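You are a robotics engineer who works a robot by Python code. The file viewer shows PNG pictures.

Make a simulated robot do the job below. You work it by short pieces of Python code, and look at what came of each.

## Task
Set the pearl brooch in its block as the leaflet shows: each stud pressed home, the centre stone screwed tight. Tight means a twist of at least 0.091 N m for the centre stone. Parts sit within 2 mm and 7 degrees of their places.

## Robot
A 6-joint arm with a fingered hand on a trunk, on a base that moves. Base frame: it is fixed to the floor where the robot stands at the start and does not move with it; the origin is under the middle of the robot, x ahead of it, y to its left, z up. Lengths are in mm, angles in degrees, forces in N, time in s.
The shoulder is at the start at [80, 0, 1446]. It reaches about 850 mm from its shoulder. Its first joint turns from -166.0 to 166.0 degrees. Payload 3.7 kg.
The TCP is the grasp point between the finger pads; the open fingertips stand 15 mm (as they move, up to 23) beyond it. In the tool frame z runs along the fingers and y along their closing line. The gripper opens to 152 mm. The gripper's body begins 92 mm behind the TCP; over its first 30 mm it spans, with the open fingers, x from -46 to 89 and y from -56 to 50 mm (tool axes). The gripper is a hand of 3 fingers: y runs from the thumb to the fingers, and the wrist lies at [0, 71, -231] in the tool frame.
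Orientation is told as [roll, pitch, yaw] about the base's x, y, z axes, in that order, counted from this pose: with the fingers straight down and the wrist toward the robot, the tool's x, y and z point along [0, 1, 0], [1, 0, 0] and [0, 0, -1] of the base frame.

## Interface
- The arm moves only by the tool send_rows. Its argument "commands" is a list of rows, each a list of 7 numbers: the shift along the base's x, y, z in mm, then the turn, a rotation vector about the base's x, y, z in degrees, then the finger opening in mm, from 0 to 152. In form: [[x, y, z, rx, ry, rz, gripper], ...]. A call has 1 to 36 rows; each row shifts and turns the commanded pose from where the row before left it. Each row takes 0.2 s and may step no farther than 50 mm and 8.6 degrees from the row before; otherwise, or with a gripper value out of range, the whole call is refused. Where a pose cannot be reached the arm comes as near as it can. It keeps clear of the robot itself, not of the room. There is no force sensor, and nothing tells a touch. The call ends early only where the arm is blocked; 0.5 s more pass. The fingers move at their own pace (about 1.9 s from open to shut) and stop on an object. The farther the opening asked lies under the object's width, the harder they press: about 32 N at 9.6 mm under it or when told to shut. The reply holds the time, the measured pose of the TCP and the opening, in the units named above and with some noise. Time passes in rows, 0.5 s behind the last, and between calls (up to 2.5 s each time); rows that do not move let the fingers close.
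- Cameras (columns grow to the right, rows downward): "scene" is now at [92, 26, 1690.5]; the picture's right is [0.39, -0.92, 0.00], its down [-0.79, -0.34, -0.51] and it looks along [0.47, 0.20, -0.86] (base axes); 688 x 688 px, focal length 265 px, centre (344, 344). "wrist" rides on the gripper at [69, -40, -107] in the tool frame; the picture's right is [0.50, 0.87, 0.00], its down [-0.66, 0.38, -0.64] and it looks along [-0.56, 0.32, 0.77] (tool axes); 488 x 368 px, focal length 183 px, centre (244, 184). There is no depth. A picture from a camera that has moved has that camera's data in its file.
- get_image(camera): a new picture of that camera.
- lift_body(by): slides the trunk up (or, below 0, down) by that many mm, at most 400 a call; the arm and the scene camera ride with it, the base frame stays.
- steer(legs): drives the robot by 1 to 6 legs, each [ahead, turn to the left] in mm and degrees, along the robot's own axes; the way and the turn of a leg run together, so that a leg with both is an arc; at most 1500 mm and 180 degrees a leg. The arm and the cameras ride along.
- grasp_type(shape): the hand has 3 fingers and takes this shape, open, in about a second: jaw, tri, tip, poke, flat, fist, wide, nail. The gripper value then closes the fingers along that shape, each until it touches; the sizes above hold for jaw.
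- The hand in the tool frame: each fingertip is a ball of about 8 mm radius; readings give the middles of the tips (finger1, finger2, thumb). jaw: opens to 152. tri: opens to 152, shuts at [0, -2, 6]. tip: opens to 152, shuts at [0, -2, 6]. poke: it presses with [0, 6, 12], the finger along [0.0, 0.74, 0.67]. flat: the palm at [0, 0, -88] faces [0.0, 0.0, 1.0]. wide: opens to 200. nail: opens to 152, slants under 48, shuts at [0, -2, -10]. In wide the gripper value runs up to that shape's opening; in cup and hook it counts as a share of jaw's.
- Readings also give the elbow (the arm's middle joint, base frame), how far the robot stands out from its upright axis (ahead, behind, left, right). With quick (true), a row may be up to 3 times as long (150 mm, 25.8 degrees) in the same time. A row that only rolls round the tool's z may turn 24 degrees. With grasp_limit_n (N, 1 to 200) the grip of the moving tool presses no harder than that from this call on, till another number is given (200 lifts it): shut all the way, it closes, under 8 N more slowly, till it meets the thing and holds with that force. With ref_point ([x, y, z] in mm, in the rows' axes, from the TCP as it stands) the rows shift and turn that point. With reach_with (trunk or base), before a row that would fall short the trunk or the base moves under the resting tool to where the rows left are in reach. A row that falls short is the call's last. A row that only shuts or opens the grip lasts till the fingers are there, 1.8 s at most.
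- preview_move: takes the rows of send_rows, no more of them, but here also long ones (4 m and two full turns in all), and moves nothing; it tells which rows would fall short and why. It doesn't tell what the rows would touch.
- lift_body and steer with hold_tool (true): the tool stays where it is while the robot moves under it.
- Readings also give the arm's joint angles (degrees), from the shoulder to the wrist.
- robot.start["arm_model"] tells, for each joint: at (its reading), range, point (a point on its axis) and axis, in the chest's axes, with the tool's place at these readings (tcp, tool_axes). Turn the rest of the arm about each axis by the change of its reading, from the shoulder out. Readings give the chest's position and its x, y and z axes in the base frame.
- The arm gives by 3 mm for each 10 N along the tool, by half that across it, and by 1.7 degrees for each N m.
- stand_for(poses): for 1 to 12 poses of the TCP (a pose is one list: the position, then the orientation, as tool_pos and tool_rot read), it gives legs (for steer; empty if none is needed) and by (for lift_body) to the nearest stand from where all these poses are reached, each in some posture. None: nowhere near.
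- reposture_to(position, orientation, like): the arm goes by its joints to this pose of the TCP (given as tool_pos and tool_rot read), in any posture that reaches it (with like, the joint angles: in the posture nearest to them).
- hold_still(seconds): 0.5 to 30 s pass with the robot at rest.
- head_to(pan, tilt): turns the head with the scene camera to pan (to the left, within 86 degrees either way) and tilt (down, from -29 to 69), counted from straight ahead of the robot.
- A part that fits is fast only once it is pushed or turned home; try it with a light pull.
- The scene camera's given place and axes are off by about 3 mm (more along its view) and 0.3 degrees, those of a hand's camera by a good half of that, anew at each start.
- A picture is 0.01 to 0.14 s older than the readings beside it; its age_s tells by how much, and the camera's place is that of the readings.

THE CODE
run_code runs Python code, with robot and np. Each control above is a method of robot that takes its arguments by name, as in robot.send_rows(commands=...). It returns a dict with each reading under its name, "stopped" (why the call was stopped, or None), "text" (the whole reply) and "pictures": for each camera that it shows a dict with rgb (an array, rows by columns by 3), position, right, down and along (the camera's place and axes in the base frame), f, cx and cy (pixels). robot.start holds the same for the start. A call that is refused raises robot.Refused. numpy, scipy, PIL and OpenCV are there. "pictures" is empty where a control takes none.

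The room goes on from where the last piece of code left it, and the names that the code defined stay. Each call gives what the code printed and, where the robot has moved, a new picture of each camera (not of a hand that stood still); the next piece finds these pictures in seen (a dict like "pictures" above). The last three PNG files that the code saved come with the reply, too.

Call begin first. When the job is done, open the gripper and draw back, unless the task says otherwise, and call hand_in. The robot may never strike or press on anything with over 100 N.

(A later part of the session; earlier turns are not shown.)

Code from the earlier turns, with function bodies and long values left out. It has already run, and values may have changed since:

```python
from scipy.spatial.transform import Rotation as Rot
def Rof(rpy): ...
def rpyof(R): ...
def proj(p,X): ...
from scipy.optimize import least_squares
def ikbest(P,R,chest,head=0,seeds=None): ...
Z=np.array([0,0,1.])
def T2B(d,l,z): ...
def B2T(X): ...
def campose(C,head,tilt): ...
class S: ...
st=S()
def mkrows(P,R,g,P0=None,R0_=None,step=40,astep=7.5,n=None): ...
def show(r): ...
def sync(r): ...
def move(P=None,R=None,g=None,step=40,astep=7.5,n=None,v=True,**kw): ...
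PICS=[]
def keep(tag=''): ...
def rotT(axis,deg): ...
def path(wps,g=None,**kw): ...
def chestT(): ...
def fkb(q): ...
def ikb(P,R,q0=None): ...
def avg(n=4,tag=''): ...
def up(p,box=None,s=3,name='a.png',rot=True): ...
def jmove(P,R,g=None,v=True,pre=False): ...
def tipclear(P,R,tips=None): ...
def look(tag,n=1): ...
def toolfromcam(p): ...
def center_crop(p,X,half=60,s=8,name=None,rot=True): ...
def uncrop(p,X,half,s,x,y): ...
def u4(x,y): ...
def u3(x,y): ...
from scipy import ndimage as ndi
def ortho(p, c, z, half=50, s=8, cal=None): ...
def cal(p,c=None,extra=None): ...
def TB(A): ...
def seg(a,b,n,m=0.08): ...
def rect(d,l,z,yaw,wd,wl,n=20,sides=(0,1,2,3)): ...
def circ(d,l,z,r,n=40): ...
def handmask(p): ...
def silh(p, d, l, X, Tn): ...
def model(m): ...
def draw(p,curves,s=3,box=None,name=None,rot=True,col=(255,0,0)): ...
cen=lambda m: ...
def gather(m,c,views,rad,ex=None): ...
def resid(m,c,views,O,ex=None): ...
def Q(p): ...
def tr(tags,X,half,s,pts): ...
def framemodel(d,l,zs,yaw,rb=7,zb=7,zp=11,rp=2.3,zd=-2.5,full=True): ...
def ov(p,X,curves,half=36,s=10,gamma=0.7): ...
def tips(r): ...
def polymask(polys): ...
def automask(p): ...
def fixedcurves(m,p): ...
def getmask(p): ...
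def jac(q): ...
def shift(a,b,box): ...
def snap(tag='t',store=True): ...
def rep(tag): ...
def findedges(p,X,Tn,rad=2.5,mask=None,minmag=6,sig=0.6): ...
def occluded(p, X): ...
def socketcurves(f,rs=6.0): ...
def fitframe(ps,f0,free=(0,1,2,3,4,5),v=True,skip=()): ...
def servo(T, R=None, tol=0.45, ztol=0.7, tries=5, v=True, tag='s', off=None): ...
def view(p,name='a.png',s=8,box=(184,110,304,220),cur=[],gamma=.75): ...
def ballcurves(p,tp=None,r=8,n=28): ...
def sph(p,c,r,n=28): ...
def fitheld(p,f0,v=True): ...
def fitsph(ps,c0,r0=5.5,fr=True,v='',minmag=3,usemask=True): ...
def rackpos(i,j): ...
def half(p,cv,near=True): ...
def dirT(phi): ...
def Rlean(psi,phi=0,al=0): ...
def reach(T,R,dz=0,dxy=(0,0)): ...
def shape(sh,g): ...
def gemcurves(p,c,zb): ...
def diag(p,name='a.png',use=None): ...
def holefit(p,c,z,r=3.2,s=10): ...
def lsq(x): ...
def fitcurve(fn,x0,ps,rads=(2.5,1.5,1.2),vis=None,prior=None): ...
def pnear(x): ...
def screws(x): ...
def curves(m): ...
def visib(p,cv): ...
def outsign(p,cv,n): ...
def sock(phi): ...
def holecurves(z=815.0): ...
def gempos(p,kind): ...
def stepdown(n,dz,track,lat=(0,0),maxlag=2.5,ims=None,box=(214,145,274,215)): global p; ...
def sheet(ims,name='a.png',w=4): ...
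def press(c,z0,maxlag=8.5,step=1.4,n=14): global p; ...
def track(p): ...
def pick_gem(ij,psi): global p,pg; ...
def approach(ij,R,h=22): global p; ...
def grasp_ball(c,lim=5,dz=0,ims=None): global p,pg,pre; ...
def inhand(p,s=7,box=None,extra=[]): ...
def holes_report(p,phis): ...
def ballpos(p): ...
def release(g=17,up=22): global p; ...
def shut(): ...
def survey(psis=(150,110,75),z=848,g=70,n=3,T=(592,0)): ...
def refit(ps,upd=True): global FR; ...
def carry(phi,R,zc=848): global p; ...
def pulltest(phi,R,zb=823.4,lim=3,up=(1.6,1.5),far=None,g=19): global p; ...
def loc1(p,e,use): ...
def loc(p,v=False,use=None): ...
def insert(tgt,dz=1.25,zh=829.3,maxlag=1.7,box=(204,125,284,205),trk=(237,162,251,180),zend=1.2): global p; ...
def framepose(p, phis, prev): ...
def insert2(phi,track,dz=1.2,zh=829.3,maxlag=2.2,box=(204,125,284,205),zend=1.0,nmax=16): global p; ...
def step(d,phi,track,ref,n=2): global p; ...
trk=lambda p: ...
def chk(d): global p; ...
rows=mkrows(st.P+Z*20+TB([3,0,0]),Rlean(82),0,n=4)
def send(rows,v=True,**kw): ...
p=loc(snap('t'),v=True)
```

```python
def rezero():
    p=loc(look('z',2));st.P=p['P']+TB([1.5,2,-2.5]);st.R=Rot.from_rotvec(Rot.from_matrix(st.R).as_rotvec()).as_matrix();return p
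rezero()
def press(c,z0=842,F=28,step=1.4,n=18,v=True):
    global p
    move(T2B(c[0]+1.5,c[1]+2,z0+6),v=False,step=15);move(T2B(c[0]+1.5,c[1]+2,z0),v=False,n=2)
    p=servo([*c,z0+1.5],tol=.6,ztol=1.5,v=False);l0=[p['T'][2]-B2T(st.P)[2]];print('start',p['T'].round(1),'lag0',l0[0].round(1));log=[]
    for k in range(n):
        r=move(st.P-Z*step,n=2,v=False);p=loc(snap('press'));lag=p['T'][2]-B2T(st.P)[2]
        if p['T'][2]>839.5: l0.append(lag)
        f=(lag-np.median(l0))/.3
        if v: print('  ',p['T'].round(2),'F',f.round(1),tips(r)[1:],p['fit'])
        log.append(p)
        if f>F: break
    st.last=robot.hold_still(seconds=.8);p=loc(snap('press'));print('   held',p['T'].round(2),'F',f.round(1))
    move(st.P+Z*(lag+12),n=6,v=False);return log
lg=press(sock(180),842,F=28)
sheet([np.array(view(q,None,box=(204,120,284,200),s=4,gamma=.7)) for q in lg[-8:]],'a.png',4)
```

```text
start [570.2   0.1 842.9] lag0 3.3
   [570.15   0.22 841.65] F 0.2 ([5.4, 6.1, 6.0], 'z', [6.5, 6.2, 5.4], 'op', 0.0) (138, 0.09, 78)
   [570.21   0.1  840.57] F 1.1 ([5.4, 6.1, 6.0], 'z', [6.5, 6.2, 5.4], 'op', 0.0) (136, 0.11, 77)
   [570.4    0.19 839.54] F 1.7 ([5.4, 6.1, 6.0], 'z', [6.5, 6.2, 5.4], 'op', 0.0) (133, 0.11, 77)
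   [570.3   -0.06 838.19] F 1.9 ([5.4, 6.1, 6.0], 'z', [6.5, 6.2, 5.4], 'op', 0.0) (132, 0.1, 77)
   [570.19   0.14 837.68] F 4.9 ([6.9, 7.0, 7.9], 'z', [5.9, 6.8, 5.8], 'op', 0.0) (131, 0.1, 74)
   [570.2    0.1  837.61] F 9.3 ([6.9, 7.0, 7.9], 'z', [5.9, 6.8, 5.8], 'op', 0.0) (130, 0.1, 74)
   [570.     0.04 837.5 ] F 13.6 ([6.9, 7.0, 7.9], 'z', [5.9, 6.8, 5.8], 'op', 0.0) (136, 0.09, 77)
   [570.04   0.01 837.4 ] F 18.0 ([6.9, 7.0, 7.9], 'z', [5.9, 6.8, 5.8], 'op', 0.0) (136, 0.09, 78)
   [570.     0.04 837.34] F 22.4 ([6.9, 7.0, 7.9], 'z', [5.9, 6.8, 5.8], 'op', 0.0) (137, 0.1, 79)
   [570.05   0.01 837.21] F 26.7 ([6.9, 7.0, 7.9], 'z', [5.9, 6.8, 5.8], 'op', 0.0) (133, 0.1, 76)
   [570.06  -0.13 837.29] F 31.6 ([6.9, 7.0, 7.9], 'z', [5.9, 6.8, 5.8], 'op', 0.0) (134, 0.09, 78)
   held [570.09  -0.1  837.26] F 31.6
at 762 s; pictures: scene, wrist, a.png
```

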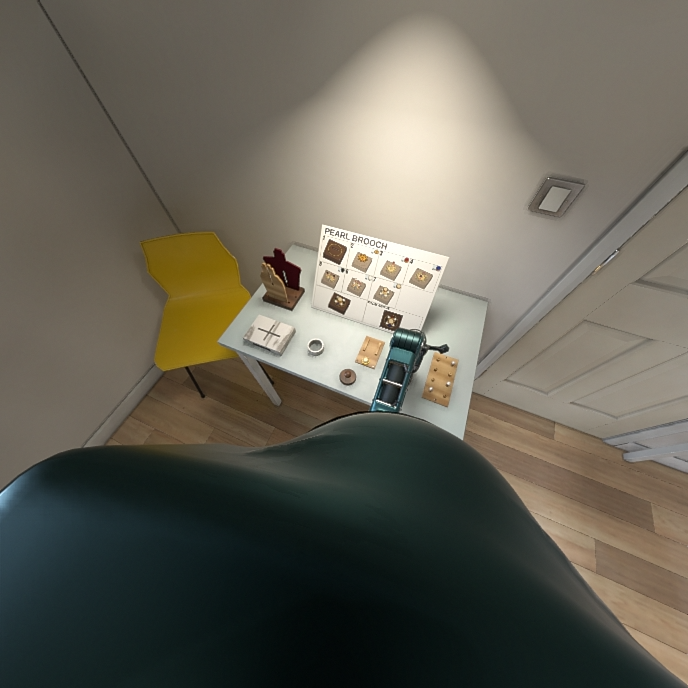

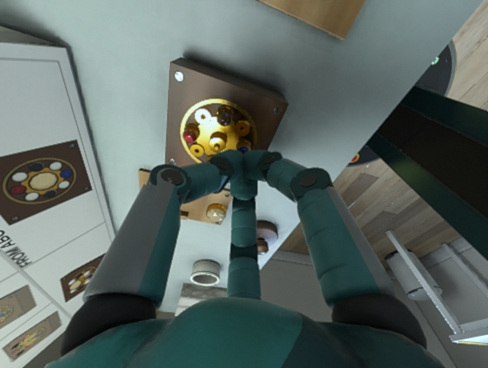

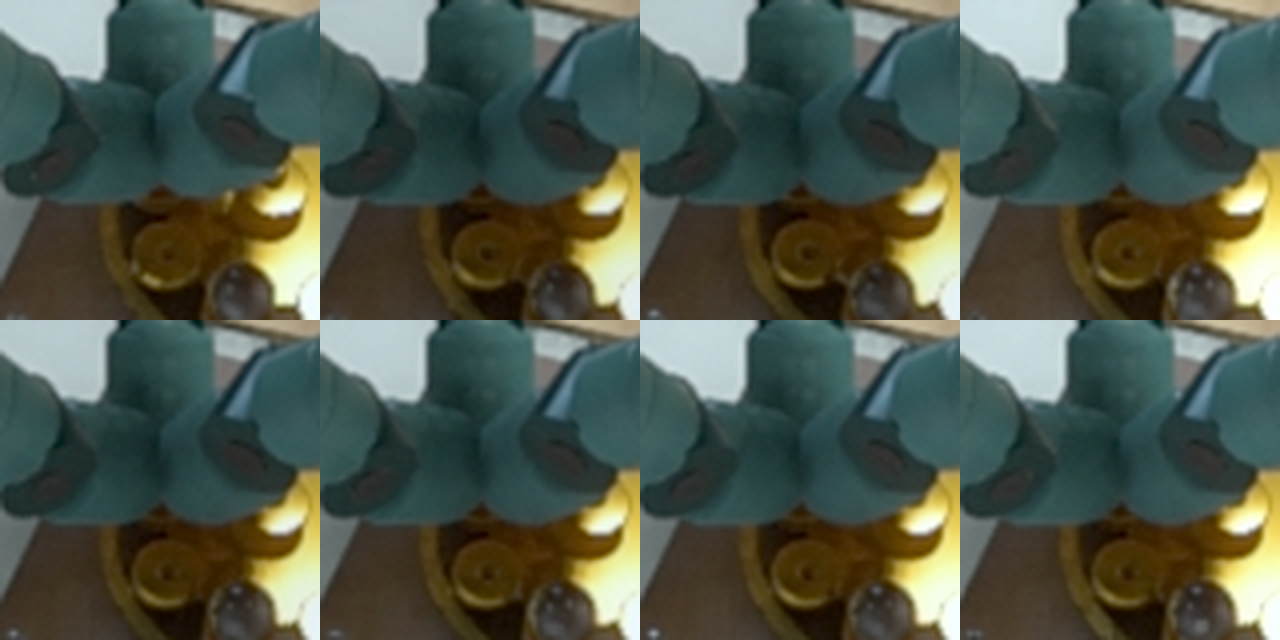

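```python
c=np.array([576.8,15.7])
move(T2B(c[0]+1.5,c[1]+2,850),Rlean(135),v=False)
lg=press(c,842,F=28)
move(st.P+Z*6,v=False)
ps=survey(psis=(150,110,80),z=850)
refit(ps)
for a in (90,135,270): 
    x=fitsph(ps,[*sock(a),821.6],5.5,fr=False,v=str(a));print('   off',(x[:2]-sock(a)).round(2))
ims=[ov(q,[592,0,817],holecurves()+gemcurves(q,sock(180),815)+gemcurves(q,sock(0),815)+[sph(q,[*sock(a),821.3],5.5) for a in (90,135,270)],half=44,s=7) for q in ps]
sheet(ims,'a.png',3)
```

```text
start [576.5  15.9 843.1] lag0 1.9
   [576.56  15.65 842.1 ] F 0.6 ([4.8, 4.7, 6.3], 'z', [4.8, 5.9, 6.3], 'op', 0.0) (121, 0.07, 79)
   [576.47  15.64 840.82] F 0.4 ([4.8, 4.7, 6.3], 'z', [4.8, 5.9, 6.3], 'op', 0.0) (119, 0.07, 76)
   [576.59  16.14 839.92] F 1.9 ([4.8, 4.7, 7.5], 'z', [4.8, 5.9, 5.8], 'op', 0.0) (116, 0.07, 75)
   [576.43  16.12 838.87] F 3.1 ([5.9, 6.1, 8.2], 'z', [6.6, 7.3, 7.3], 'op', 0.0) (111, 0.07, 70)
   [576.46  16.25 838.73] F 7.2 ([5.9, 6.1, 8.2], 'z', [6.6, 7.3, 7.3], 'op', 0.0) (109, 0.06, 70)
   [576.39  16.19 838.56] F 11.3 ([5.9, 6.1, 8.2], 'z', [6.6, 7.3, 7.3], 'op', 0.0) (112, 0.06, 69)
   [576.36  16.24 838.26] F 15.0 ([6.4, 6.1, 8.2], 'z', [6.1, 7.3, 7.3], 'op', 0.0) (110, 0.08, 69)
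   [576.25  16.28 838.12] F 19.2 ([6.4, 6.1, 8.2], 'z', [6.1, 7.3, 7.3], 'op', 0.0) (109, 0.08, 69)
   [576.2   16.26 837.85] F 23.0 ([6.4, 6.1, 8.2], 'z', [6.1, 7.3, 7.3], 'op', 0.0) (109, 0.08, 69)
   [576.18  16.62 837.56] F 26.7 ([6.4, 6.1, 8.2], 'z', [6.1, 7.3, 7.3], 'op', 0.0) (104, 0.06, 71)
   [576.15  16.7  836.55] F 28.0 ([6.9, 6.1, 7.6], 'z', [5.7, 7.3, 6.9], 'op', 0.0) (103, 0.06, 67)
   [576.1   16.72 836.53] F 32.6 ([6.9, 6.1, 7.6], 'z', [5.7, 7.3, 6.9], 'op', 0.0) (101, 0.05, 66)
   held [576.12  16.65 836.53] F 32.6
frame [592.81   0.05 815.05   0.78  22.6    6.05] 132 0.24
  holes [(45, [-0.4, 0.32]), (315, [0.1, 0.05]), (315, [0.38, 0.14])]
  frame [592.71  -0.06   0.92]
90 [592.14  22.38 821.47   5.5 ] 72 0.11
   off [-0.2  -0.01]
135 [576.47  15.47 822.68   5.5 ] 67 0.15
   off [-0.11 -0.09]
270 [592.86 -22.44 820.9    5.5 ] 75 0.12
   off [-0.21  0.07]
at 787 s; pictures: scene, wrist, a.png
```

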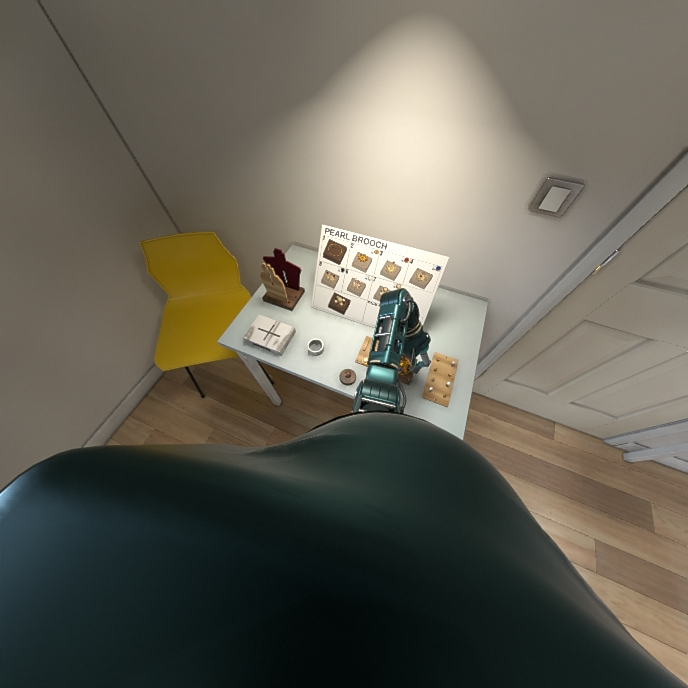

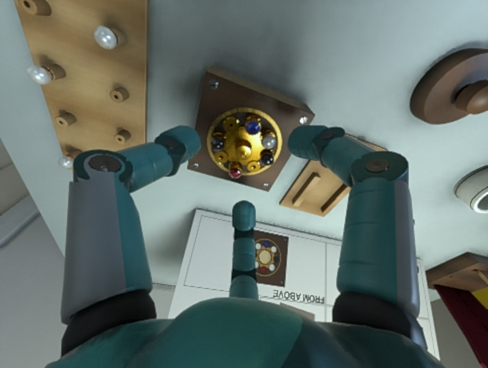

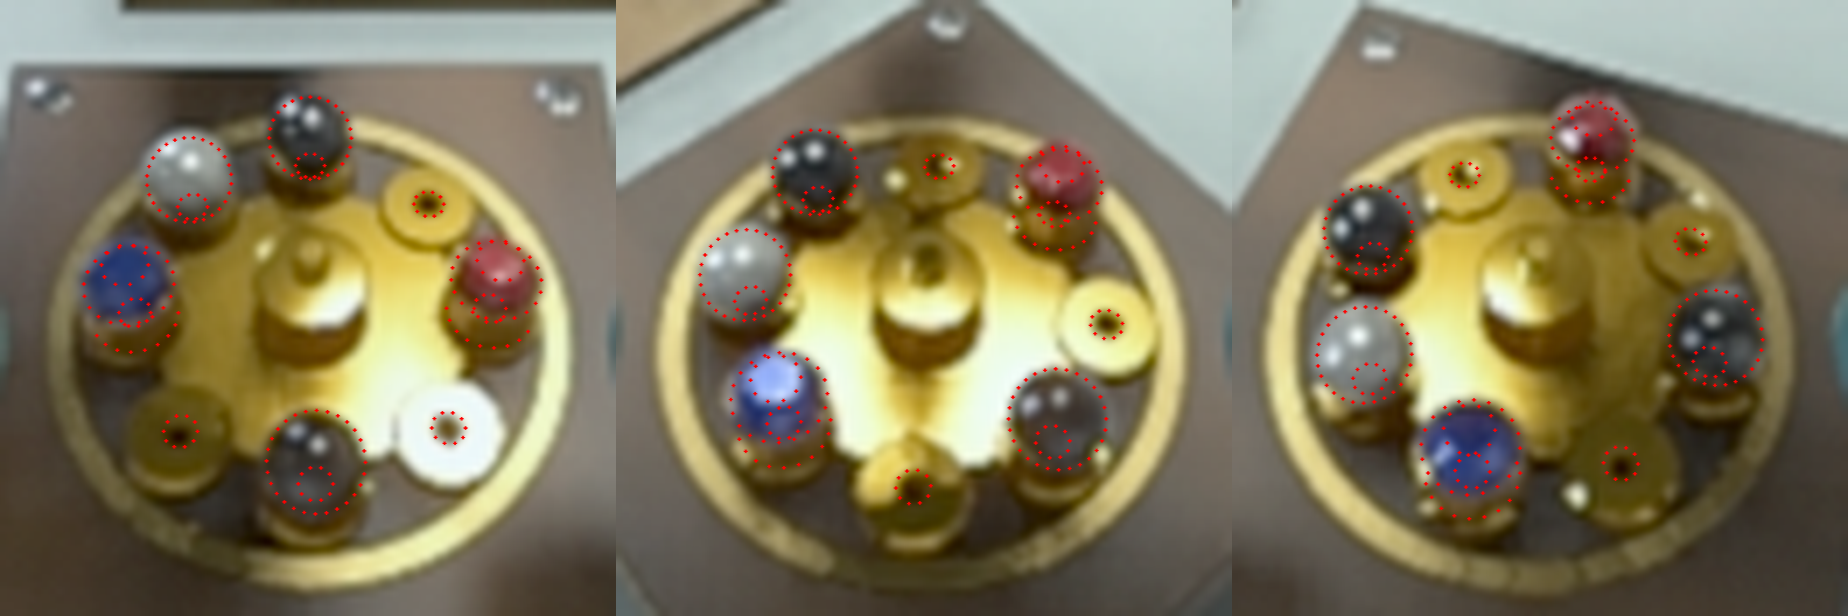

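```python
for a in (90,135,270): 
    x=fitsph(ps,[*sock(a),821.6],5.5,fr=True,v=str(a))
from collections import Counter
print([(i,q['tag']) for i,q in enumerate(PICS) if q['tag'] not in('s','ins','press','chk','pull','t')][:140])
print({(i,j):rackpos(i,j).round(1) for i in range(4) for j in range(2)})
```

```text
90 [592.19  22.44 821.48   5.43] 73 0.11
135 [576.31  15.43 822.12   5.82] 73 0.15
270 [592.86 -22.44 820.92   5.49] 75 0.12
[(0, 'first'), (1, 'leaf1'), (2, 'leaf0'), (3, 'leaf1'), (4, 'leaf2'), (5, 'top1'), (6, 'fr0'), (7, 'fr1'), (8, 'fr2'), (9, 'bl0'), (10, 'bl1'), (11, 'bl2'), (12, 'rk1'), (13, 'rk2'), (14, 'rk3'), (15, 'f_a'), (36, 'c0'), (37, 'c1'), (38, 'c2'), (39, 'c3'), (40, 'c4'), (41, 'c5'), (42, 'c6'), (43, 'c7'), (44, 'c8'), (45, 'c9'), (46, 'c12'), (47, 'c14'), (48, 'dn'), (49, 'dn'), (50, 'dn'), (51, 'dn'), (52, 'dn'), (53, 'dn'), (54, 'dn'), (55, 'dn'), (56, 'dn'), (57, 'dn'), (58, 'up5'), (59, 'up5'), (60, 'up5'), (61, 'dn4'), (62, 'dn4'), (63, 'dn4'), (64, 'dn4'), (68, 'fg'), (69, 'fg'), (70, 'fg'), (71, 'fg'), (72, 'fg'), (73, 'fg'), (74, 'fgrip'), (75, 'flift'), (76, 'flift'), (77, 'fr'), (78, 'fr'), (79, 'fr'), (86, 'fg'), (87, 'fg'), (88, 'fg'), (89, 'fg'), (90, 'fg'), (91, 'fg'), (92, 'fg'), (93, 'fg'), (94, 'fg'), (95, 'fgrip'), (96, 'fl'), (97, 'fl'), (98, 'fl'), (99, 'fl'), (100, 'fl'), (101, 'fl'), (102, 'fl'), (103, 'fl'), (104, 'fl'), (105, 'fl'), (106, 'fl'), (107, 'fl'), (114, 'fl'), (115, 'fl'), (116, 'fl'), (117, 'fl'), (118, 'fl'), (119, 'fl'), (120, 'fl'), (121, 'fl'), (122, 'fl'), (123, 'fl'), (124, 'fl'), (125, 'fl'), (126, 'fb'), (127, 'fb'), (128, 'fb'), (129, 'rk'), (130, 'rk'), (131, 'rk'), (132, 'rk'), (133, 'rk'), (134, 'rk'), (140, 'grip'), (141, 'lift'), (142, 'lift'), (143, 'lift'), (144, 'over'), (162, 'rel'), (192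, 'grip'), (193, 'lift'), (194, 'over'), (205, 'rel'), (222, 'grip'), (223, 'lift'), (224, 'lift'), (225, 'lift'), (226, 'over'), (247, 'rel'), (249, 'sv'), (250, 'sv'), (251, 'sv'), (267, 'sv'), (268, 'sv'), (269, 'sv'), (280, 'grip'), (281, 'lift'), (282, 'lift'), (283, 'over'), (294, 'rel'), (314, 'sv'), (315, 'sv'), (316, 'sv'), (321, 'grip'), (322, 'lift'), (323, 'lift'), (324, 'over'), (348, 'up'), (349, 'up'), (350, 'up'), (367, 'rel'), (368, 'rel'), (369, 'rel')]
{(0, 0): array([ 552.8, -110.9]), (0, 1): array([ 553.1, -158.9]), (1, 0): array([ 592.8, -110.7]), (1, 1): array([ 593. , -158.7]), (2, 0): array([ 632.8, -110.5]), (2, 1): array([ 633. , -158.5]), (3, 0): array([ 672.8, -110.3]), (3, 1): array([ 673. , -158.3])}
at 787 s; pictures: none, as the robot has not moved
```

```python
pr=[PICS[i] for i in (12,13,14,129,130,131,132,133,134)]
for q in pr:
    if 'T' not in q: loc(q)
for i in range(4):
    for j in range(2):
        c=np.r_[rackpos(i,j),806.6]
        use=[q for q in pr if 10<proj(Q(q),TB(c))[0]<478 and 10<proj(Q(q),TB(c))[1]<358]
        try: fitsph(use,c,5.5,fr=True,v=str((i,j,len(use))))
        except Exception as e: print(i,j,e)
ims=[]
for q in pr[3:]:
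    ims.append(np.array(view(q,None,box=(124,40,364,260),s=2,gamma=.7)))
sheet(ims,'a.png',3)
```

```text
(0, 0, 9) [ 552.62 -110.71  806.21    5.81] 185 0.17
(0, 1, 9) [ 552.98 -158.75  806.51    5.37] 240 0.13
(1, 0, 9) [ 592.68 -110.61  806.82    5.14] 218 0.23
(1, 1, 9) [ 592.65 -158.64  807.2     5.52] 194 0.25
(2, 0, 9) [ 632.72 -110.87  806.72    5.53] 196 0.28
(2, 1, 9) [ 633.48 -158.38  806.05    5.12] 231 0.24
(3, 0, 9) [ 672.31 -110.22  806.88    5.45] 221 0.15
(3, 1, 9) [ 673.01 -158.19  806.52    5.65] 166 0.17
at 787 s; pictures: a.png
```

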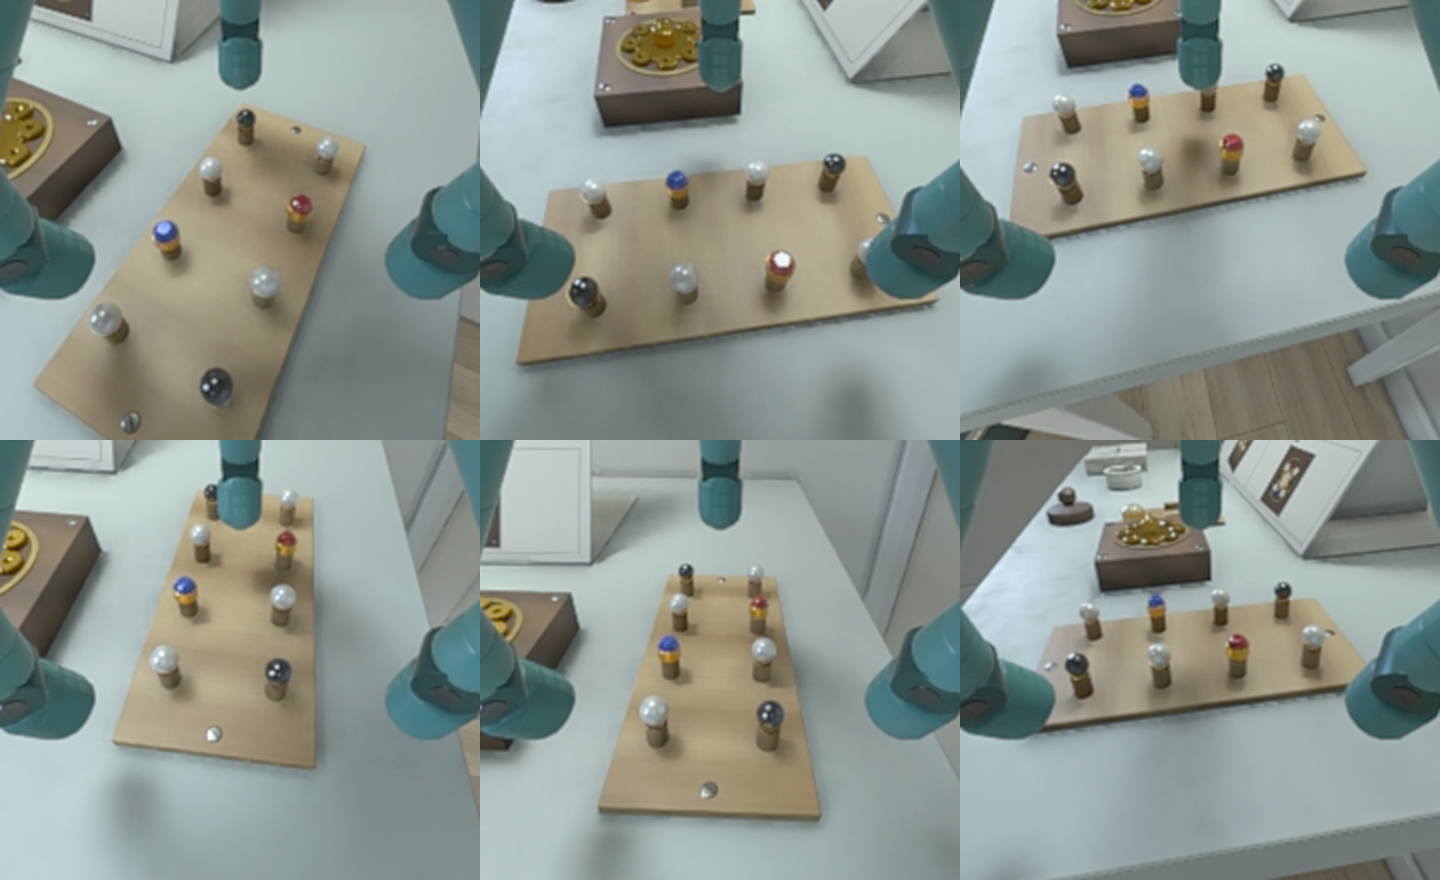

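```python
for ids,angs in (((249,250,251),(90,)),((267,268,269),(90,)),((314,315,316),(90,270))):
    for a in angs:
        x=fitsph([PICS[i] for i in ids],[*sock(a),821.6],5.5,fr=True,v=str((ids,a)));print('  top',(x[2]+x[3]).round(2))
last=None
for i,q in enumerate(PICS):
    if q['tag']=='press':
        if last is None or i-last>1: print('---')
        last=i;t=np.array(q['r']['fingertips'])
        print(i,q['T'].round(2),'lag',(q['T'][2]-B2T(q['cmdP'])[2]).round(1),'rad',np.hypot(t[:,0],t[:,1]).mean().round(1),'ballz',(q['T'][2]-t[:,2].mean()).round(2))
```

```text
((249, 250, 251), 90) [591.41  22.59 821.48   5.42] 75 0.12
  top 826.9
((267, 268, 269), 90) [591.81  22.47 821.03   5.48] 77 0.15
  top 826.51
((314, 315, 316), 90) [591.71  23.44 821.66   5.39] 74 0.11
  top 827.05
((314, 315, 316), 270) [592.84 -21.29 821.07   5.39] 75 0.13
  top 826.45
---
167 [614.95  -0.08 841.74] lag 1.5 rad 6.0 ballz 836.04
168 [614.91  -0.18 840.53] lag 1.6 rad 6.0 ballz 834.83
169 [615.05   0.05 838.37] lag 0.9 rad 6.0 ballz 832.67
170 [614.61   0.65 837.91] lag 1.8 rad 6.5 ballz 831.58
171 [614.54   1.05 837.54] lag 2.9 rad 6.3 ballz 831.37
172 [614.59   1.04 837.5 ] lag 4.2 rad 6.3 ballz 831.33
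173 [614.44   0.95 837.55] lag 5.7 rad 6.3 ballz 831.38
174 [614.5    1.04 837.54] lag 7.1 rad 6.3 ballz 831.38
175 [614.49   1.09 837.49] lag 8.4 rad 6.3 ballz 831.32
176 [614.63   1.2  837.29] lag 9.6 rad 6.3 ballz 831.13
177 [614.66   1.2  837.23] lag 9.5 rad 6.3 ballz 831.06
---
209 [569.43   0.4  841.  ] lag 2.0 rad 5.9 ballz 834.67
210 [569.32   0.46 839.74] lag 2.1 rad 5.9 ballz 833.4
211 [569.55   0.59 838.61] lag 2.4 rad 5.9 ballz 832.28
212 [569.59   0.7  838.67] lag 3.8 rad 4.5 ballz 832.64
213 [569.77   0.36 838.67] lag 5.2 rad 5.8 ballz 831.97
214 [569.81   0.33 838.54] lag 6.5 rad 5.8 ballz 831.84
215 [569.84   0.32 838.53] lag 7.9 rad 5.8 ballz 831.83
216 [569.8    0.36 838.58] lag 9.3 rad 5.8 ballz 831.88
217 [569.85   0.34 838.61] lag 9.4 rad 5.8 ballz 831.91
---
255 [591.75  22.84 843.66] lag 4.1 rad 6.2 ballz 838.06
256 [591.87  22.82 841.44] lag 3.2 rad 6.2 ballz 835.84
257 [591.95  24.08 840.28] lag 3.5 rad 6.2 ballz 834.68
258 [591.43  22.6  838.53] lag 3.1 rad 6.2 ballz 832.93
259 [591.52  22.92 837.87] lag 3.9 rad 6.2 ballz 832.27
260 [591.84  22.65 836.92] lag 4.3 rad 7.6 ballz 830.22
261 [591.71  22.69 836.68] lag 5.5 rad 6.9 ballz 830.35
262 [591.72  22.67 836.52] lag 6.7 rad 6.9 ballz 830.19
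263 [591.7   22.71 836.22] lag 7.8 rad 6.9 ballz 829.89
264 [591.8   23.95 835.88] lag 8.9 rad 6.9 ballz 829.55
265 [591.67  23.94 835.91] lag 10.3 rad 6.9 ballz 829.57
266 [591.66  23.95 835.87] lag 10.3 rad 6.9 ballz 829.53
---
298 [592.04 -22.08 841.28] lag 3.5 rad 6.3 ballz 835.62
299 [592.09 -22.13 839.96] lag 3.6 rad 6.3 ballz 834.3
300 [592.32 -21.95 839.04] lag 4.0 rad 6.3 ballz 833.37
301 [592.41 -22.09 837.74] lag 4.1 rad 6.8 ballz 831.74
302 [592.59 -22.14 837.  ] lag 4.8 rad 7.8 ballz 830.04
303 [592.72 -22.26 836.68] lag 5.9 rad 7.8 ballz 829.71
304 [592.77 -22.28 836.5 ] lag 7.1 rad 7.8 ballz 829.54
305 [592.74 -22.36 836.28] lag 8.3 rad 7.8 ballz 829.31
306 [592.98 -22.45 836.15] lag 9.5 rad 7.6 ballz 829.78
307 [593.15 -22.51 835.91] lag 10.7 rad 7.2 ballz 829.01
308 [593.1  -22.53 835.85] lag 12.0 rad 6.9 ballz 829.22
309 [593.22 -22.53 835.84] lag 12.0 rad 6.9 ballz 829.2
---
390 [570.15   0.22 841.65] lag 3.4 rad 5.8 ballz 835.62
391 [570.21   0.1  840.57] lag 3.7 rad 5.8 ballz 834.54
392 [570.4    0.19 839.54] lag 4.1 rad 5.8 ballz 833.5
393 [570.3   -0.06 838.19] lag 4.1 rad 5.8 ballz 832.16
394 [570.19   0.14 837.68] lag 5.0 rad 7.3 ballz 831.51
395 [570.2    0.1  837.61] lag 6.4 rad 7.3 ballz 831.44
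396 [570.     0.04 837.5 ] lag 7.7 rad 7.3 ballz 831.33
397 [570.04   0.01 837.4 ] lag 9.0 rad 7.3 ballz 831.24
398 [570.     0.04 837.34] lag 10.3 rad 7.3 ballz 831.17
399 [570.05   0.01 837.21] lag 11.6 rad 7.3 ballz 831.05
400 [570.06  -0.13 837.29] lag 13.0 rad 7.3 ballz 831.12
401 [570.09  -0.1  837.26] lag 13.0 rad 7.4 ballz 831.06
---
407 [576.56  15.65 842.1 ] lag 2.3 rad 5.3 ballz 836.43
408 [576.47  15.64 840.82] lag 2.4 rad 5.3 ballz 835.15
409 [576.59  16.14 839.92] lag 2.9 rad 5.7 ballz 834.42
410 [576.43  16.12 838.87] lag 3.3 rad 6.7 ballz 831.81
411 [576.46  16.25 838.73] lag 4.5 rad 6.7 ballz 831.66
412 [576.39  16.19 838.56] lag 5.8 rad 6.7 ballz 831.49
413 [576.36  16.24 838.26] lag 6.9 rad 6.9 ballz 831.36
414 [576.25  16.28 838.12] lag 8.1 rad 6.9 ballz 831.22
415 [576.2   16.26 837.85] lag 9.2 rad 6.9 ballz 830.95
416 [576.18  16.62 837.56] lag 10.4 rad 6.9 ballz 830.66
417 [576.15  16.7  836.55] lag 10.7 rad 6.9 ballz 829.92
418 [576.1   16.72 836.53] lag 12.1 rad 6.9 ballz 829.9
419 [576.12  16.65 836.53] lag 12.1 rad 6.9 ballz 829.89
at 787 s; pictures: none, as the robot has not moved
```

```python
pe=[PICS[i] for i in (126,127,128)]
for q in pe:
    if 'T' not in q: loc(q)
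print([q['T'].round(0) for q in pe],[rpyof(q['R']).round(0) for q in pe])
ims=[ov(q,[592,0,817],[],half=44,s=7) for q in pe];sheet(ims,'a.png',3)
```

```text
[array([591.,  -2., 846.]), array([590.,  -1., 847.]), array([590.,  -2., 846.])] [array([ -0.,  -0., 136.]), array([  -0.,    0., -180.]), array([ -0.,  -0., 100.])]
at 787 s; pictures: a.png
```

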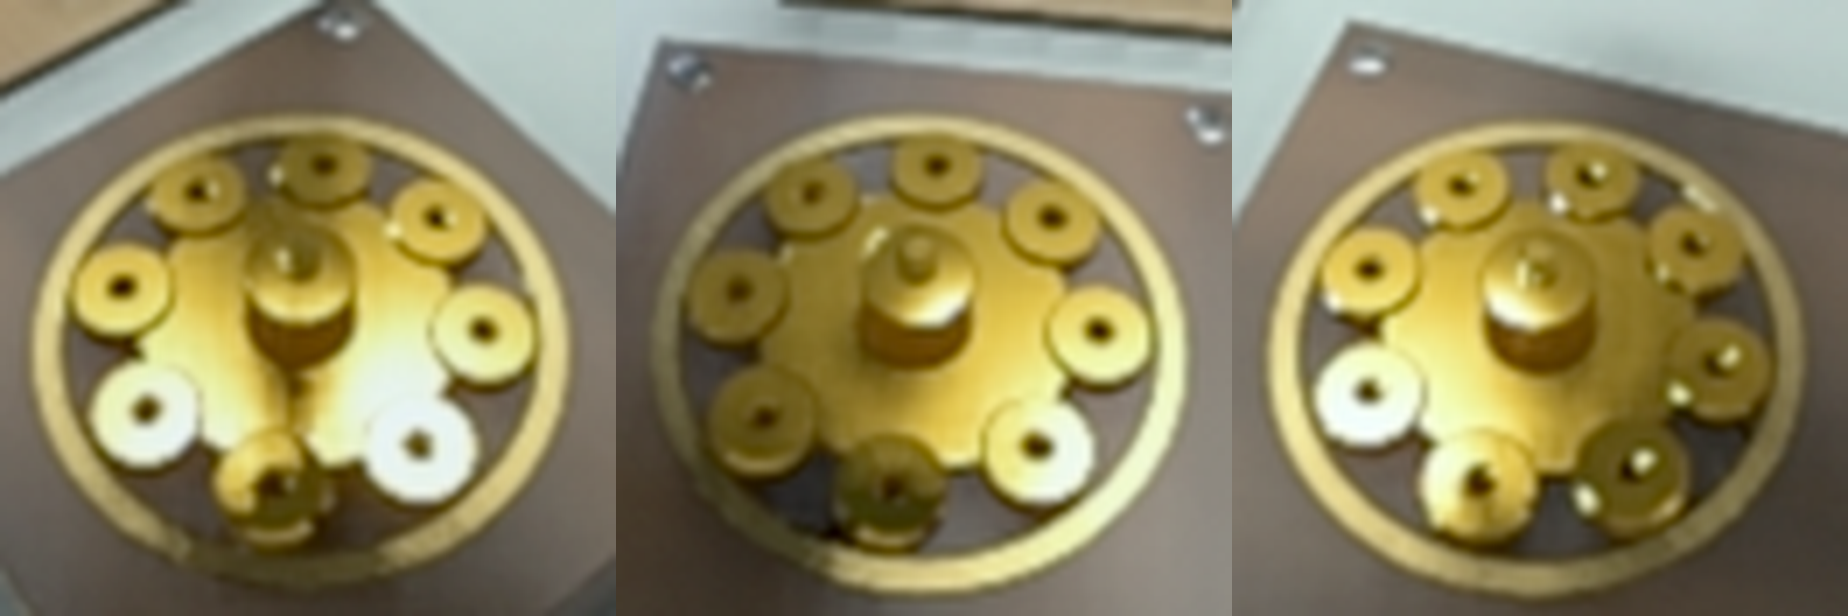

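```python
for psi,al,T in ((80,25,(585,5,848)),(80,30,(590,8,846)),(100,30,(588,10,846))):
    R=Rlean(psi,psi+120,al);P=T2B(*T)
    tp=np.array([B2T(P+R@np.array(t)) for t in st.last['fingertips']])
    print(psi,al,tp.round(0).tolist(),B2T(P+R@[69,-40,-107]).round(0),tipclear(P,R),robot.preview_move(commands=mkrows(P,R,70))['text'][:200])
```

```text
80 25 [[556.0, 34.0, 833.0], [624.0, 19.0, 861.0], [581.0, -36.0, 833.0]] [475. -35. 911.] (array([157., 112., 136.]), array([833., 861., 833.])) every row is in reach
fingertips at the last pose, as now bent (base frame): [[500.0, 247.0, 836.0], [568.0, 260.0, 864.0], [551.0, 193.0, 836.0]]
80 30 [[562.0, 37.0, 830.0], [628.0, 22.0, 863.0], [587.0, -33.0, 830.0]] [475. -34. 899.] (array([149., 110., 129.]), array([830., 863., 830.])) every row is in reach
fingertips at the last pose, as now bent (base frame): [[504.0, 252.0, 833.0], [571.0, 264.0, 865.0], [555.0, 198.0, 833.0]]
100 30 [[552.0, 28.0, 830.0], [619.0, 36.0, 863.0], [599.0, -29.0, 830.0]] [494. -69. 899.] (array([159., 118., 118.]), array([830., 863., 830.])) every row is in reach
fingertips at the last pose, as now bent (base frame): [[498.0, 239.0, 833.0], [557.0, 273.0, 865.0], [564.0, 206.0, 833.0]]
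at 787 s; pictures: scene, wrist
```

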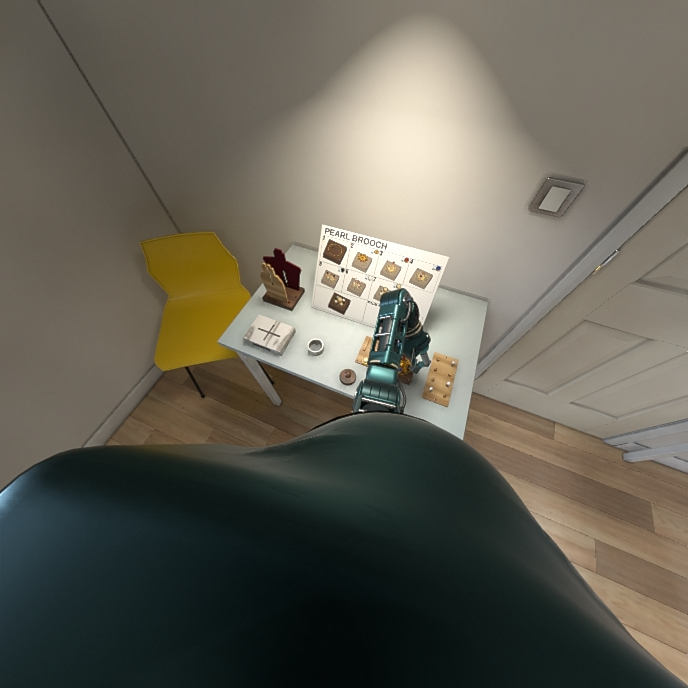

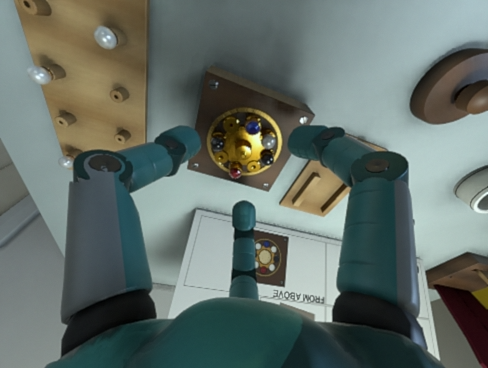

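```python
move(T2B(593,2,868),v=False);send([[0,0,0,0,0,0,100]],v=False,grasp_limit_n=200);st.last=robot.hold_still(seconds=1)
sv=[]
for psi,al,T in ((80,40,(605,12,852)),):
    R=Rlean(psi,psi+120,al);P=T2B(*T)
    tp=np.array([B2T(P+R@np.array(t)) for t in st.last['fingertips']])
    print(psi,al,tp.round(0).tolist(),B2T(P+R@[69,-40,-107]).round(0),tipclear(P,R))
    assert tp[:,2].min()>824
    move(P+Z*16,R,v=False);move(P,v=False,n=3);sv.append(loc(look('side',5),v=True))
q=sv[0]
sheet([ov(q,[585,5,819],[],half=40,s=11),ov(q,[585,5,819],[sph(q,[*sock(a),821.3],5.5) for a in (90,135,270)]+[circ(*sock(a),815,6) for a in (90,135,270,225)],half=40,s=11)],'a.png',2)
```

```text
80 40 [[571.0, 52.0, 830.0], [651.0, 29.0, 885.0], [605.0, -42.0, 829.0]] [483. -33. 883.] (array([142., 101., 113.]), array([830., 885., 829.]))
side T [604.61   9.99 854.69] rpy [-36.13 -18.88 109.26] vs cmd [-0.39 -2.01  2.69] (232, 0.08, 147)
at 794 s; pictures: scene, wrist, a.png
```

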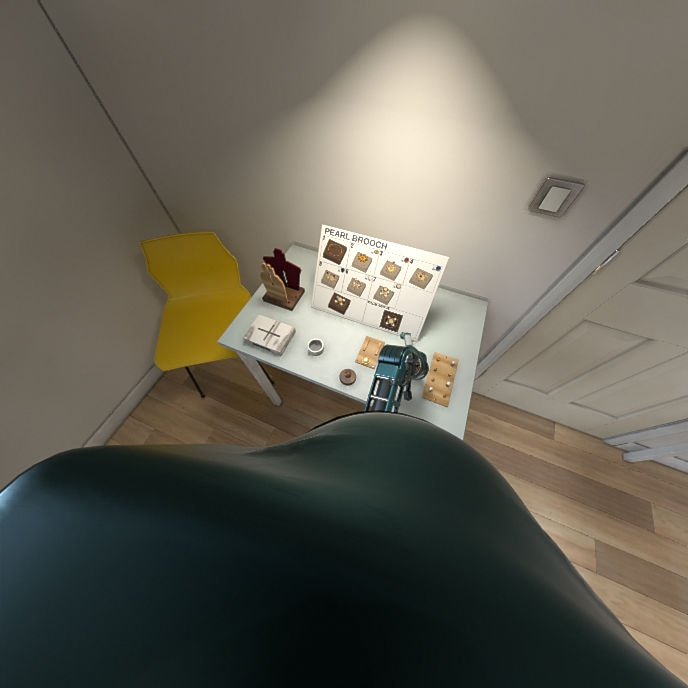

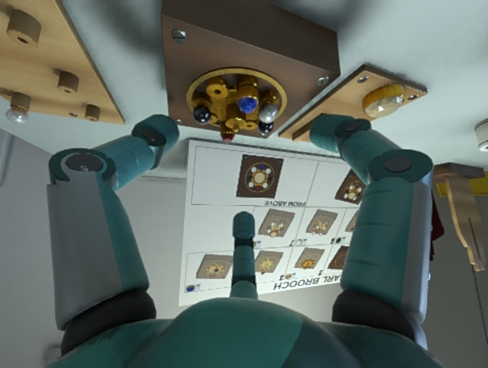

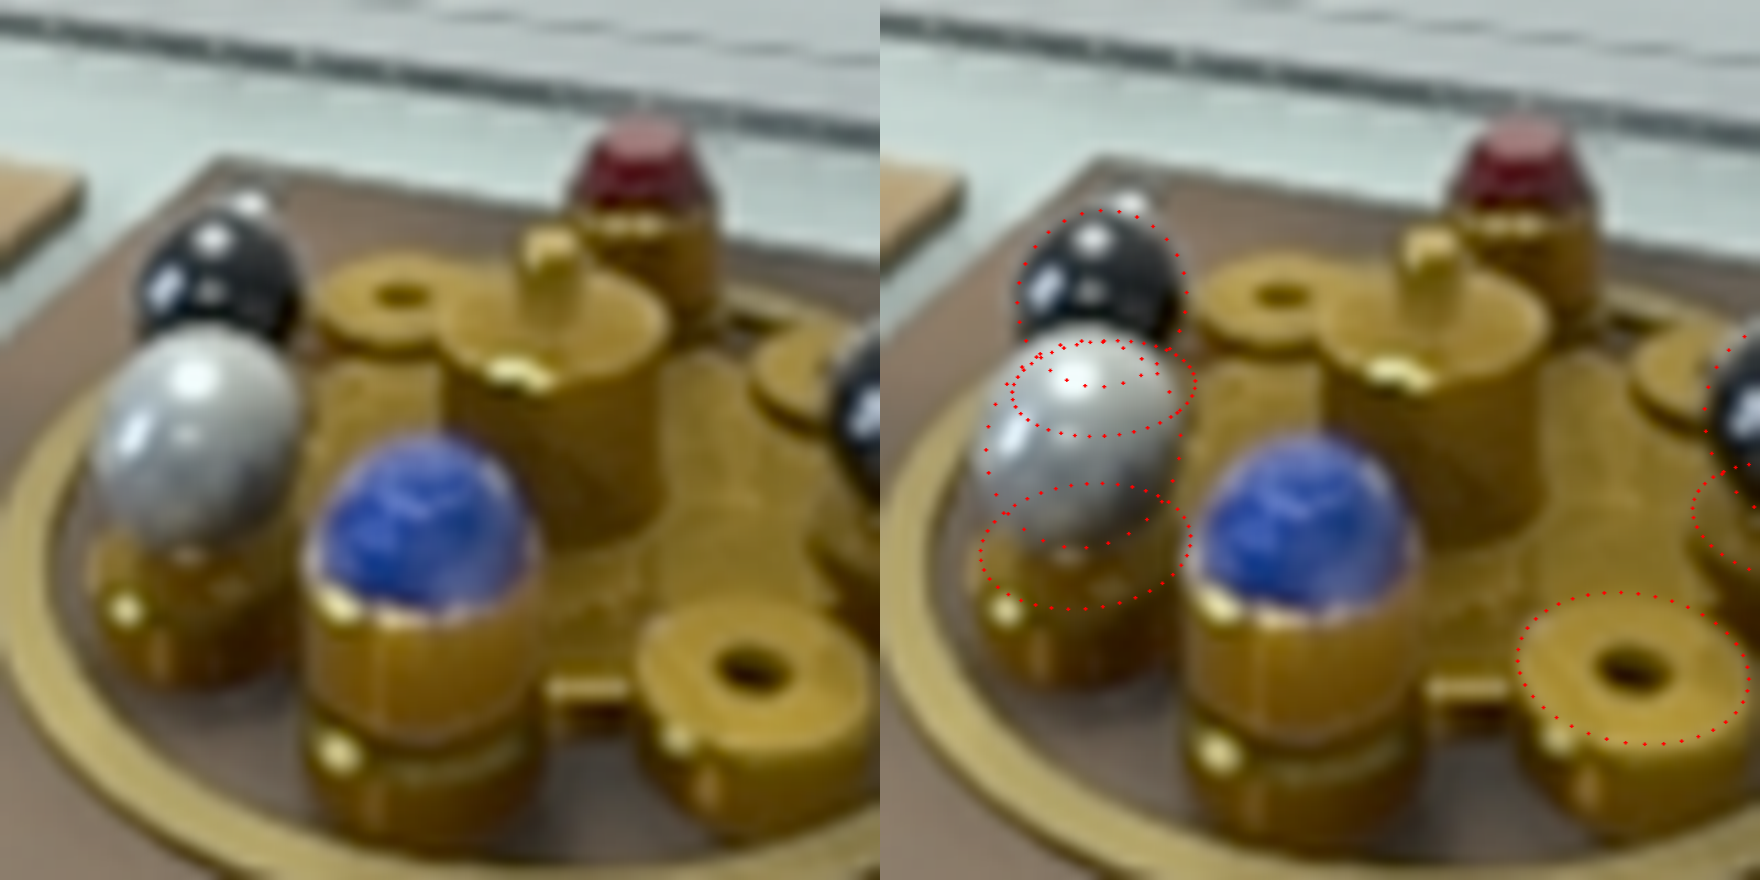

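```python
svs=[i for i,q in enumerate(PICS) if q['tag']=='sv'];print(svs)
A=[PICS[i] for i in svs[-6:-3]];B=[PICS[i] for i in svs[-3:]]
for nm,S in (('before',A),('after',B),('after+side',B+sv)):
    for a in (90,135,270):
        x=fitsph(S,[*sock(a),821.6],5.5,fr=True,v=nm+str(a));print('      top',(x[2]+x[3]).round(2))
ims=[]
for S,c in ((A,[576.8,15.7]),(B,[576.4,15.45])):
    for q in S: ims.append(ov(q,[*c,820],[sph(q,[*c,821.3],5.5),circ(*c,815,6)],half=16,s=16))
sheet(ims,'a.png',3)
```

```text
[249, 250, 251, 267, 268, 269, 314, 315, 316, 381, 382, 383, 420, 421, 422]
before90 [592.55  22.48 821.46   5.39] 79 0.15
      top 826.85
before135 [576.7   15.63 821.81   5.75] 74 0.14
      top 827.56
before270 [592.78 -22.42 821.12   5.43] 76 0.08
      top 826.55
after90 [592.19  22.44 821.48   5.43] 73 0.11
      top 826.91
after135 [576.31  15.43 822.12   5.82] 73 0.15
      top 827.94
after270 [592.86 -22.44 820.92   5.49] 75 0.12
      top 826.4
after+side90 [592.26  22.6  821.11   5.44] 97 0.11
      top 826.55
after+side135 [576.3   15.55 821.71   5.9 ] 97 0.13
      top 827.61
after+side270 [592.81 -22.58 820.93   5.55] 101 0.13
      top 826.48
at 794 s; pictures: a.png
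```

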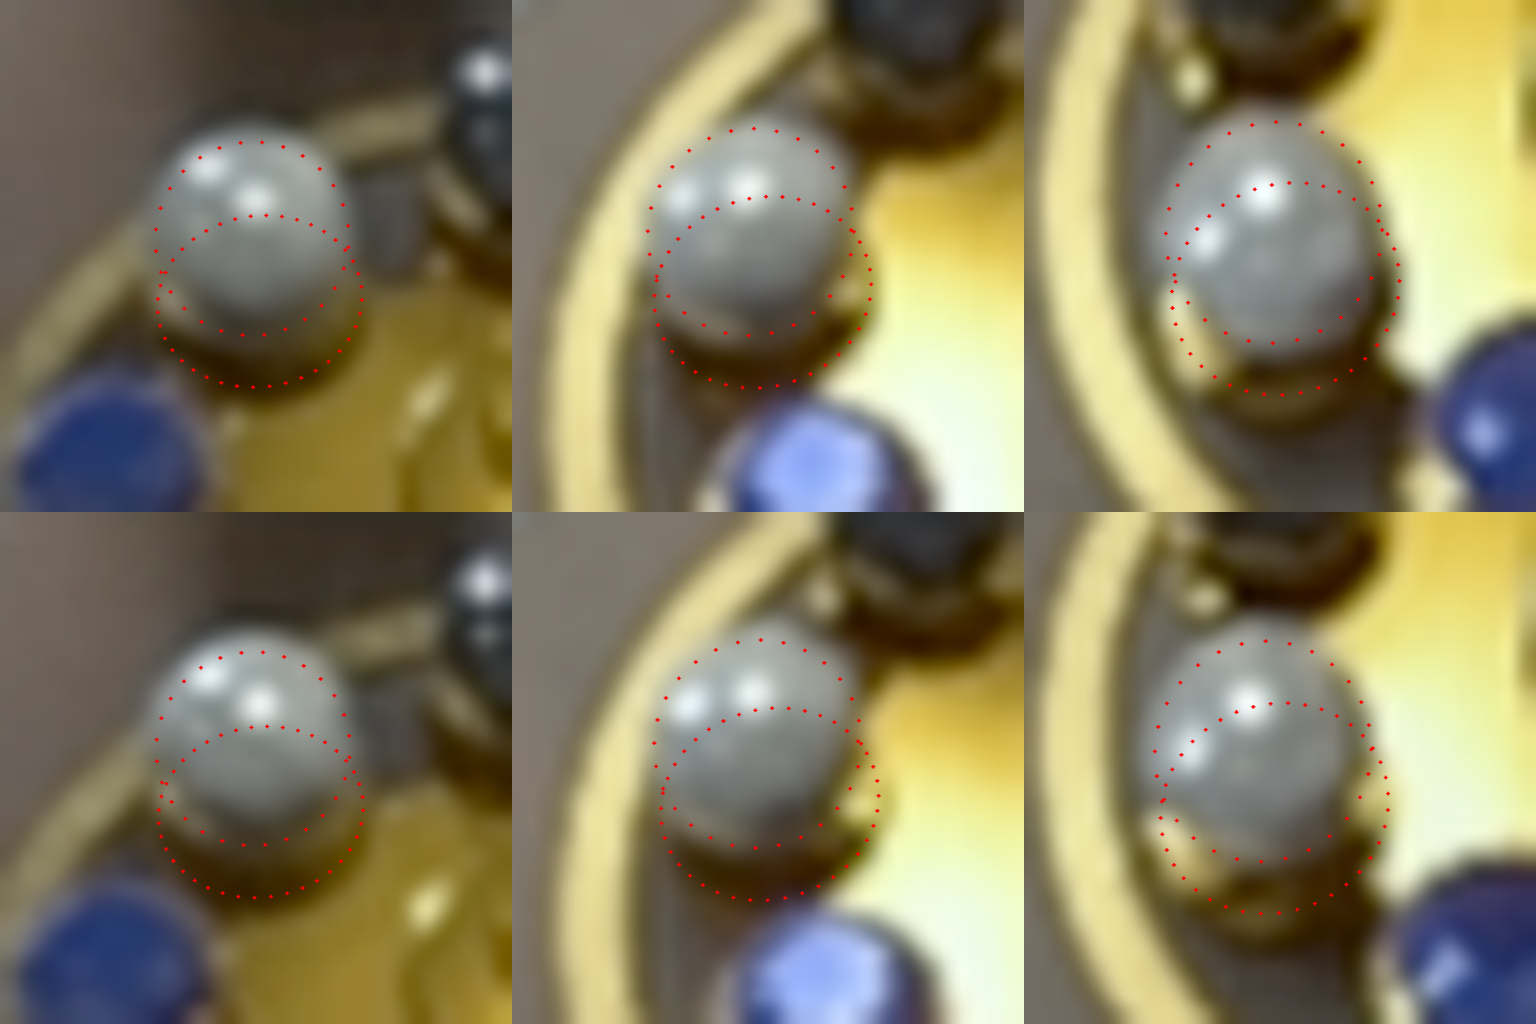

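```python
for i in (222,223,224,226,280,281,282,283,321,322,323,324):
    q=PICS[i];t=np.array(q['r']['fingertips']);a,b,c=t
    la,lb,lc=np.linalg.norm(b-c),np.linalg.norm(a-c),np.linalg.norm(a-b);Rc=la*lb*lc/(2*np.linalg.norm(np.cross(b-a,c-a)))
    print(i,q['tag'],q['r']['opening'],'circumradius',Rc.round(2),t[:,2])
ims=[np.array(view(PICS[i],None,box=(229,158,259,188),s=14,gamma=.7)) for i in (223,281,322)]
sheet(ims,'a.png',3)
print([ (i,q['tag']) for i,q in enumerate(PICS) if 217<i<223 or 270<i<281 or 316<i<322])
```

```text
222 grip 7.1 circumradius 11.66 [6.5 6.8 5.8]
223 lift 8.2 circumradius 11.66 [6.5 6.8 5.8]
224 lift 8.2 circumradius 11.66 [6.5 6.8 5.8]
226 over 8.1 circumradius 11.7 [5.4 6.8 5.6]
280 grip 8.6 circumradius 11.56 [5.3 6.3 5.8]
281 lift 8.6 circumradius 11.56 [5.3 6.3 5.8]
282 lift 8.6 circumradius 11.56 [5.3 6.3 5.8]
283 over 9.2 circumradius 11.9 [5.3 5.2 5.8]
321 grip 7.3 circumradius 11.62 [6.  6.4 7.1]
322 lift 7.0 circumradius 11.62 [6.  6.4 7.1]
323 lift 7.0 circumradius 11.52 [6.  6.4 6.3]
324 over 7.7 circumradius 11.52 [6.  6.4 6.3]
[(218, 's'), (219, 's'), (220, 's'), (221, 's'), (222, 'grip'), (271, 's'), (272, 's'), (273, 's'), (274, 's'), (275, 's'), (276, 's'), (277, 's'), (278, 's'), (279, 's'), (280, 'grip'), (317, 's'), (318, 's'), (319, 's'), (320, 's'), (321, 'grip')]
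at 794 s; pictures: a.png
```

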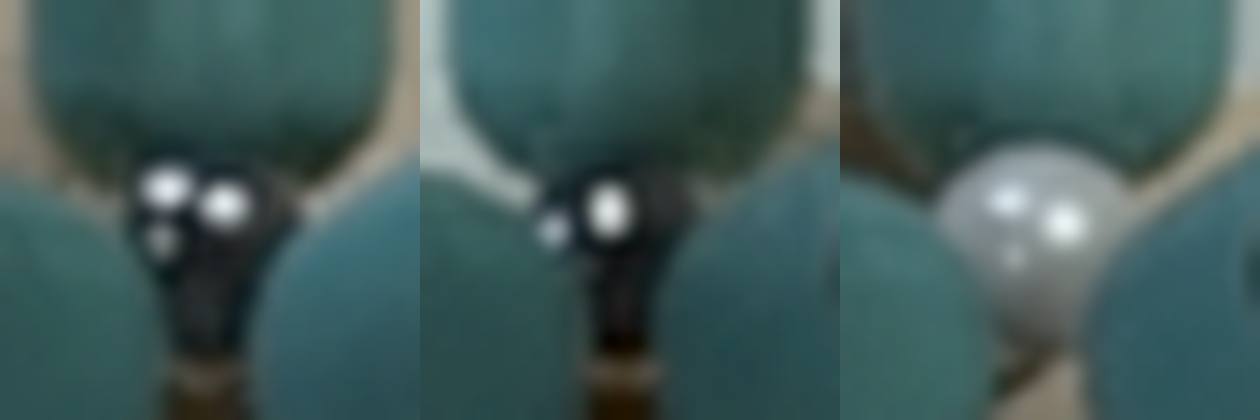

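```python
def glintpt(q,c,L,r=5.5):
    C=B2T(q['position']);X=np.array(c,float)
    for i in range(4):
        v=C-X;v/=np.linalg.norm(v);n=v+L;n/=np.linalg.norm(n);X=c+r*n
    return X
def peak(q,uv,rad=2.2):
    im=ndi.gaussian_filter((q['rgb'].astype(float)/255).mean(2)**2.2,.5)
    g=np.arange(-rad,rad+.01,.05);U,V=np.meshgrid(uv[0]+g,uv[1]+g)
    w=ndi.map_coordinates(im,[V-.5,U-.5],order=3);w[np.hypot(U-uv[0],V-uv[1])>rad]=0
    m=w.max();k=np.unravel_index(w.argmax(),w.shape);w=np.clip(w-.75*m,0,None)*(np.hypot(U-U[k],V-V[k])<1.6)
    return np.array([(w*U).sum(),(w*V).sum()])/w.sum(),m
def glintfit(S,cs,L,fitL=True,v=True):
    cs=np.array(cs,float);L=np.array(L,float);Qs=[Q(p) for p in S]
    for it in range(3):
        O=[(q,k,*peak(q,proj(q,TB(glintpt(q,c,L/np.linalg.norm(L)))),2.2 if it==0 else 1.5)) for q in Qs for k,c in enumerate(cs)]
        O=[o for o in O if o[3]>.3]
        def g(x):
            l=np.r_[x[-2:],1] if fitL else L;l=l/np.linalg.norm(l);c=x[:-2].reshape(-1,3)
            return np.r_[np.concatenate([proj(q,TB(glintpt(q,c[k],l)))-uv for q,k,uv,m in O]),(c[:,:2]-cs0[:,:2]).ravel()*.3,(x[-2:]-L[:2]/L[2])*.01]
        if it==0: cs0=cs.copy()
        s=least_squares(g,np.r_[cs.ravel(),L[:2]/L[2]],loss='soft_l1',f_scale=.2);cs=s.x[:-2].reshape(-1,3)
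        if fitL: L=np.r_[s.x[-2:],1]
    if v: print(cs.round(2).tolist(),'L',L.round(3),len(O),np.abs(s.fun[:2*len(O)]).mean().round(2))
    return cs,L/np.linalg.norm(L)
cs0=[[592.25,22.5,821.1],[576.3,15.5,821.7],[592.8,-22.5,821.0]]
cs,LL=glintfit(B+sv,cs0,[0,0,1.])
ims=[ov(q,[585,5,819],[np.array([glintpt(Q(q),c,LL) for c in cs])],half=40,s=6) for q in B+sv];sheet(ims,'a.png',4)
glintfit(A,[[592.55,22.5,821.1],[576.7,15.6,821.7],[592.8,-22.4,821.0]],LL,False)
glintfit(B,cs0,LL,False)
```

```text
[[592.67, 22.58, 821.86], [576.85, 15.7, 821.67], [592.81, -22.58, 821.96]] L [0.07  0.203 1.   ] 9 0.09
[[592.89, 22.47, 821.99], [577.04, 15.53, 821.78], [592.88, -22.51, 823.03]] L [0.068 0.199 0.978] 6 0.09
[[592.47, 22.28, 822.49], [576.83, 15.62, 821.85], [592.8, -22.5, 821.0]] L [0.068 0.199 0.978] 6 0.09
at 794 s; pictures: a.png
```

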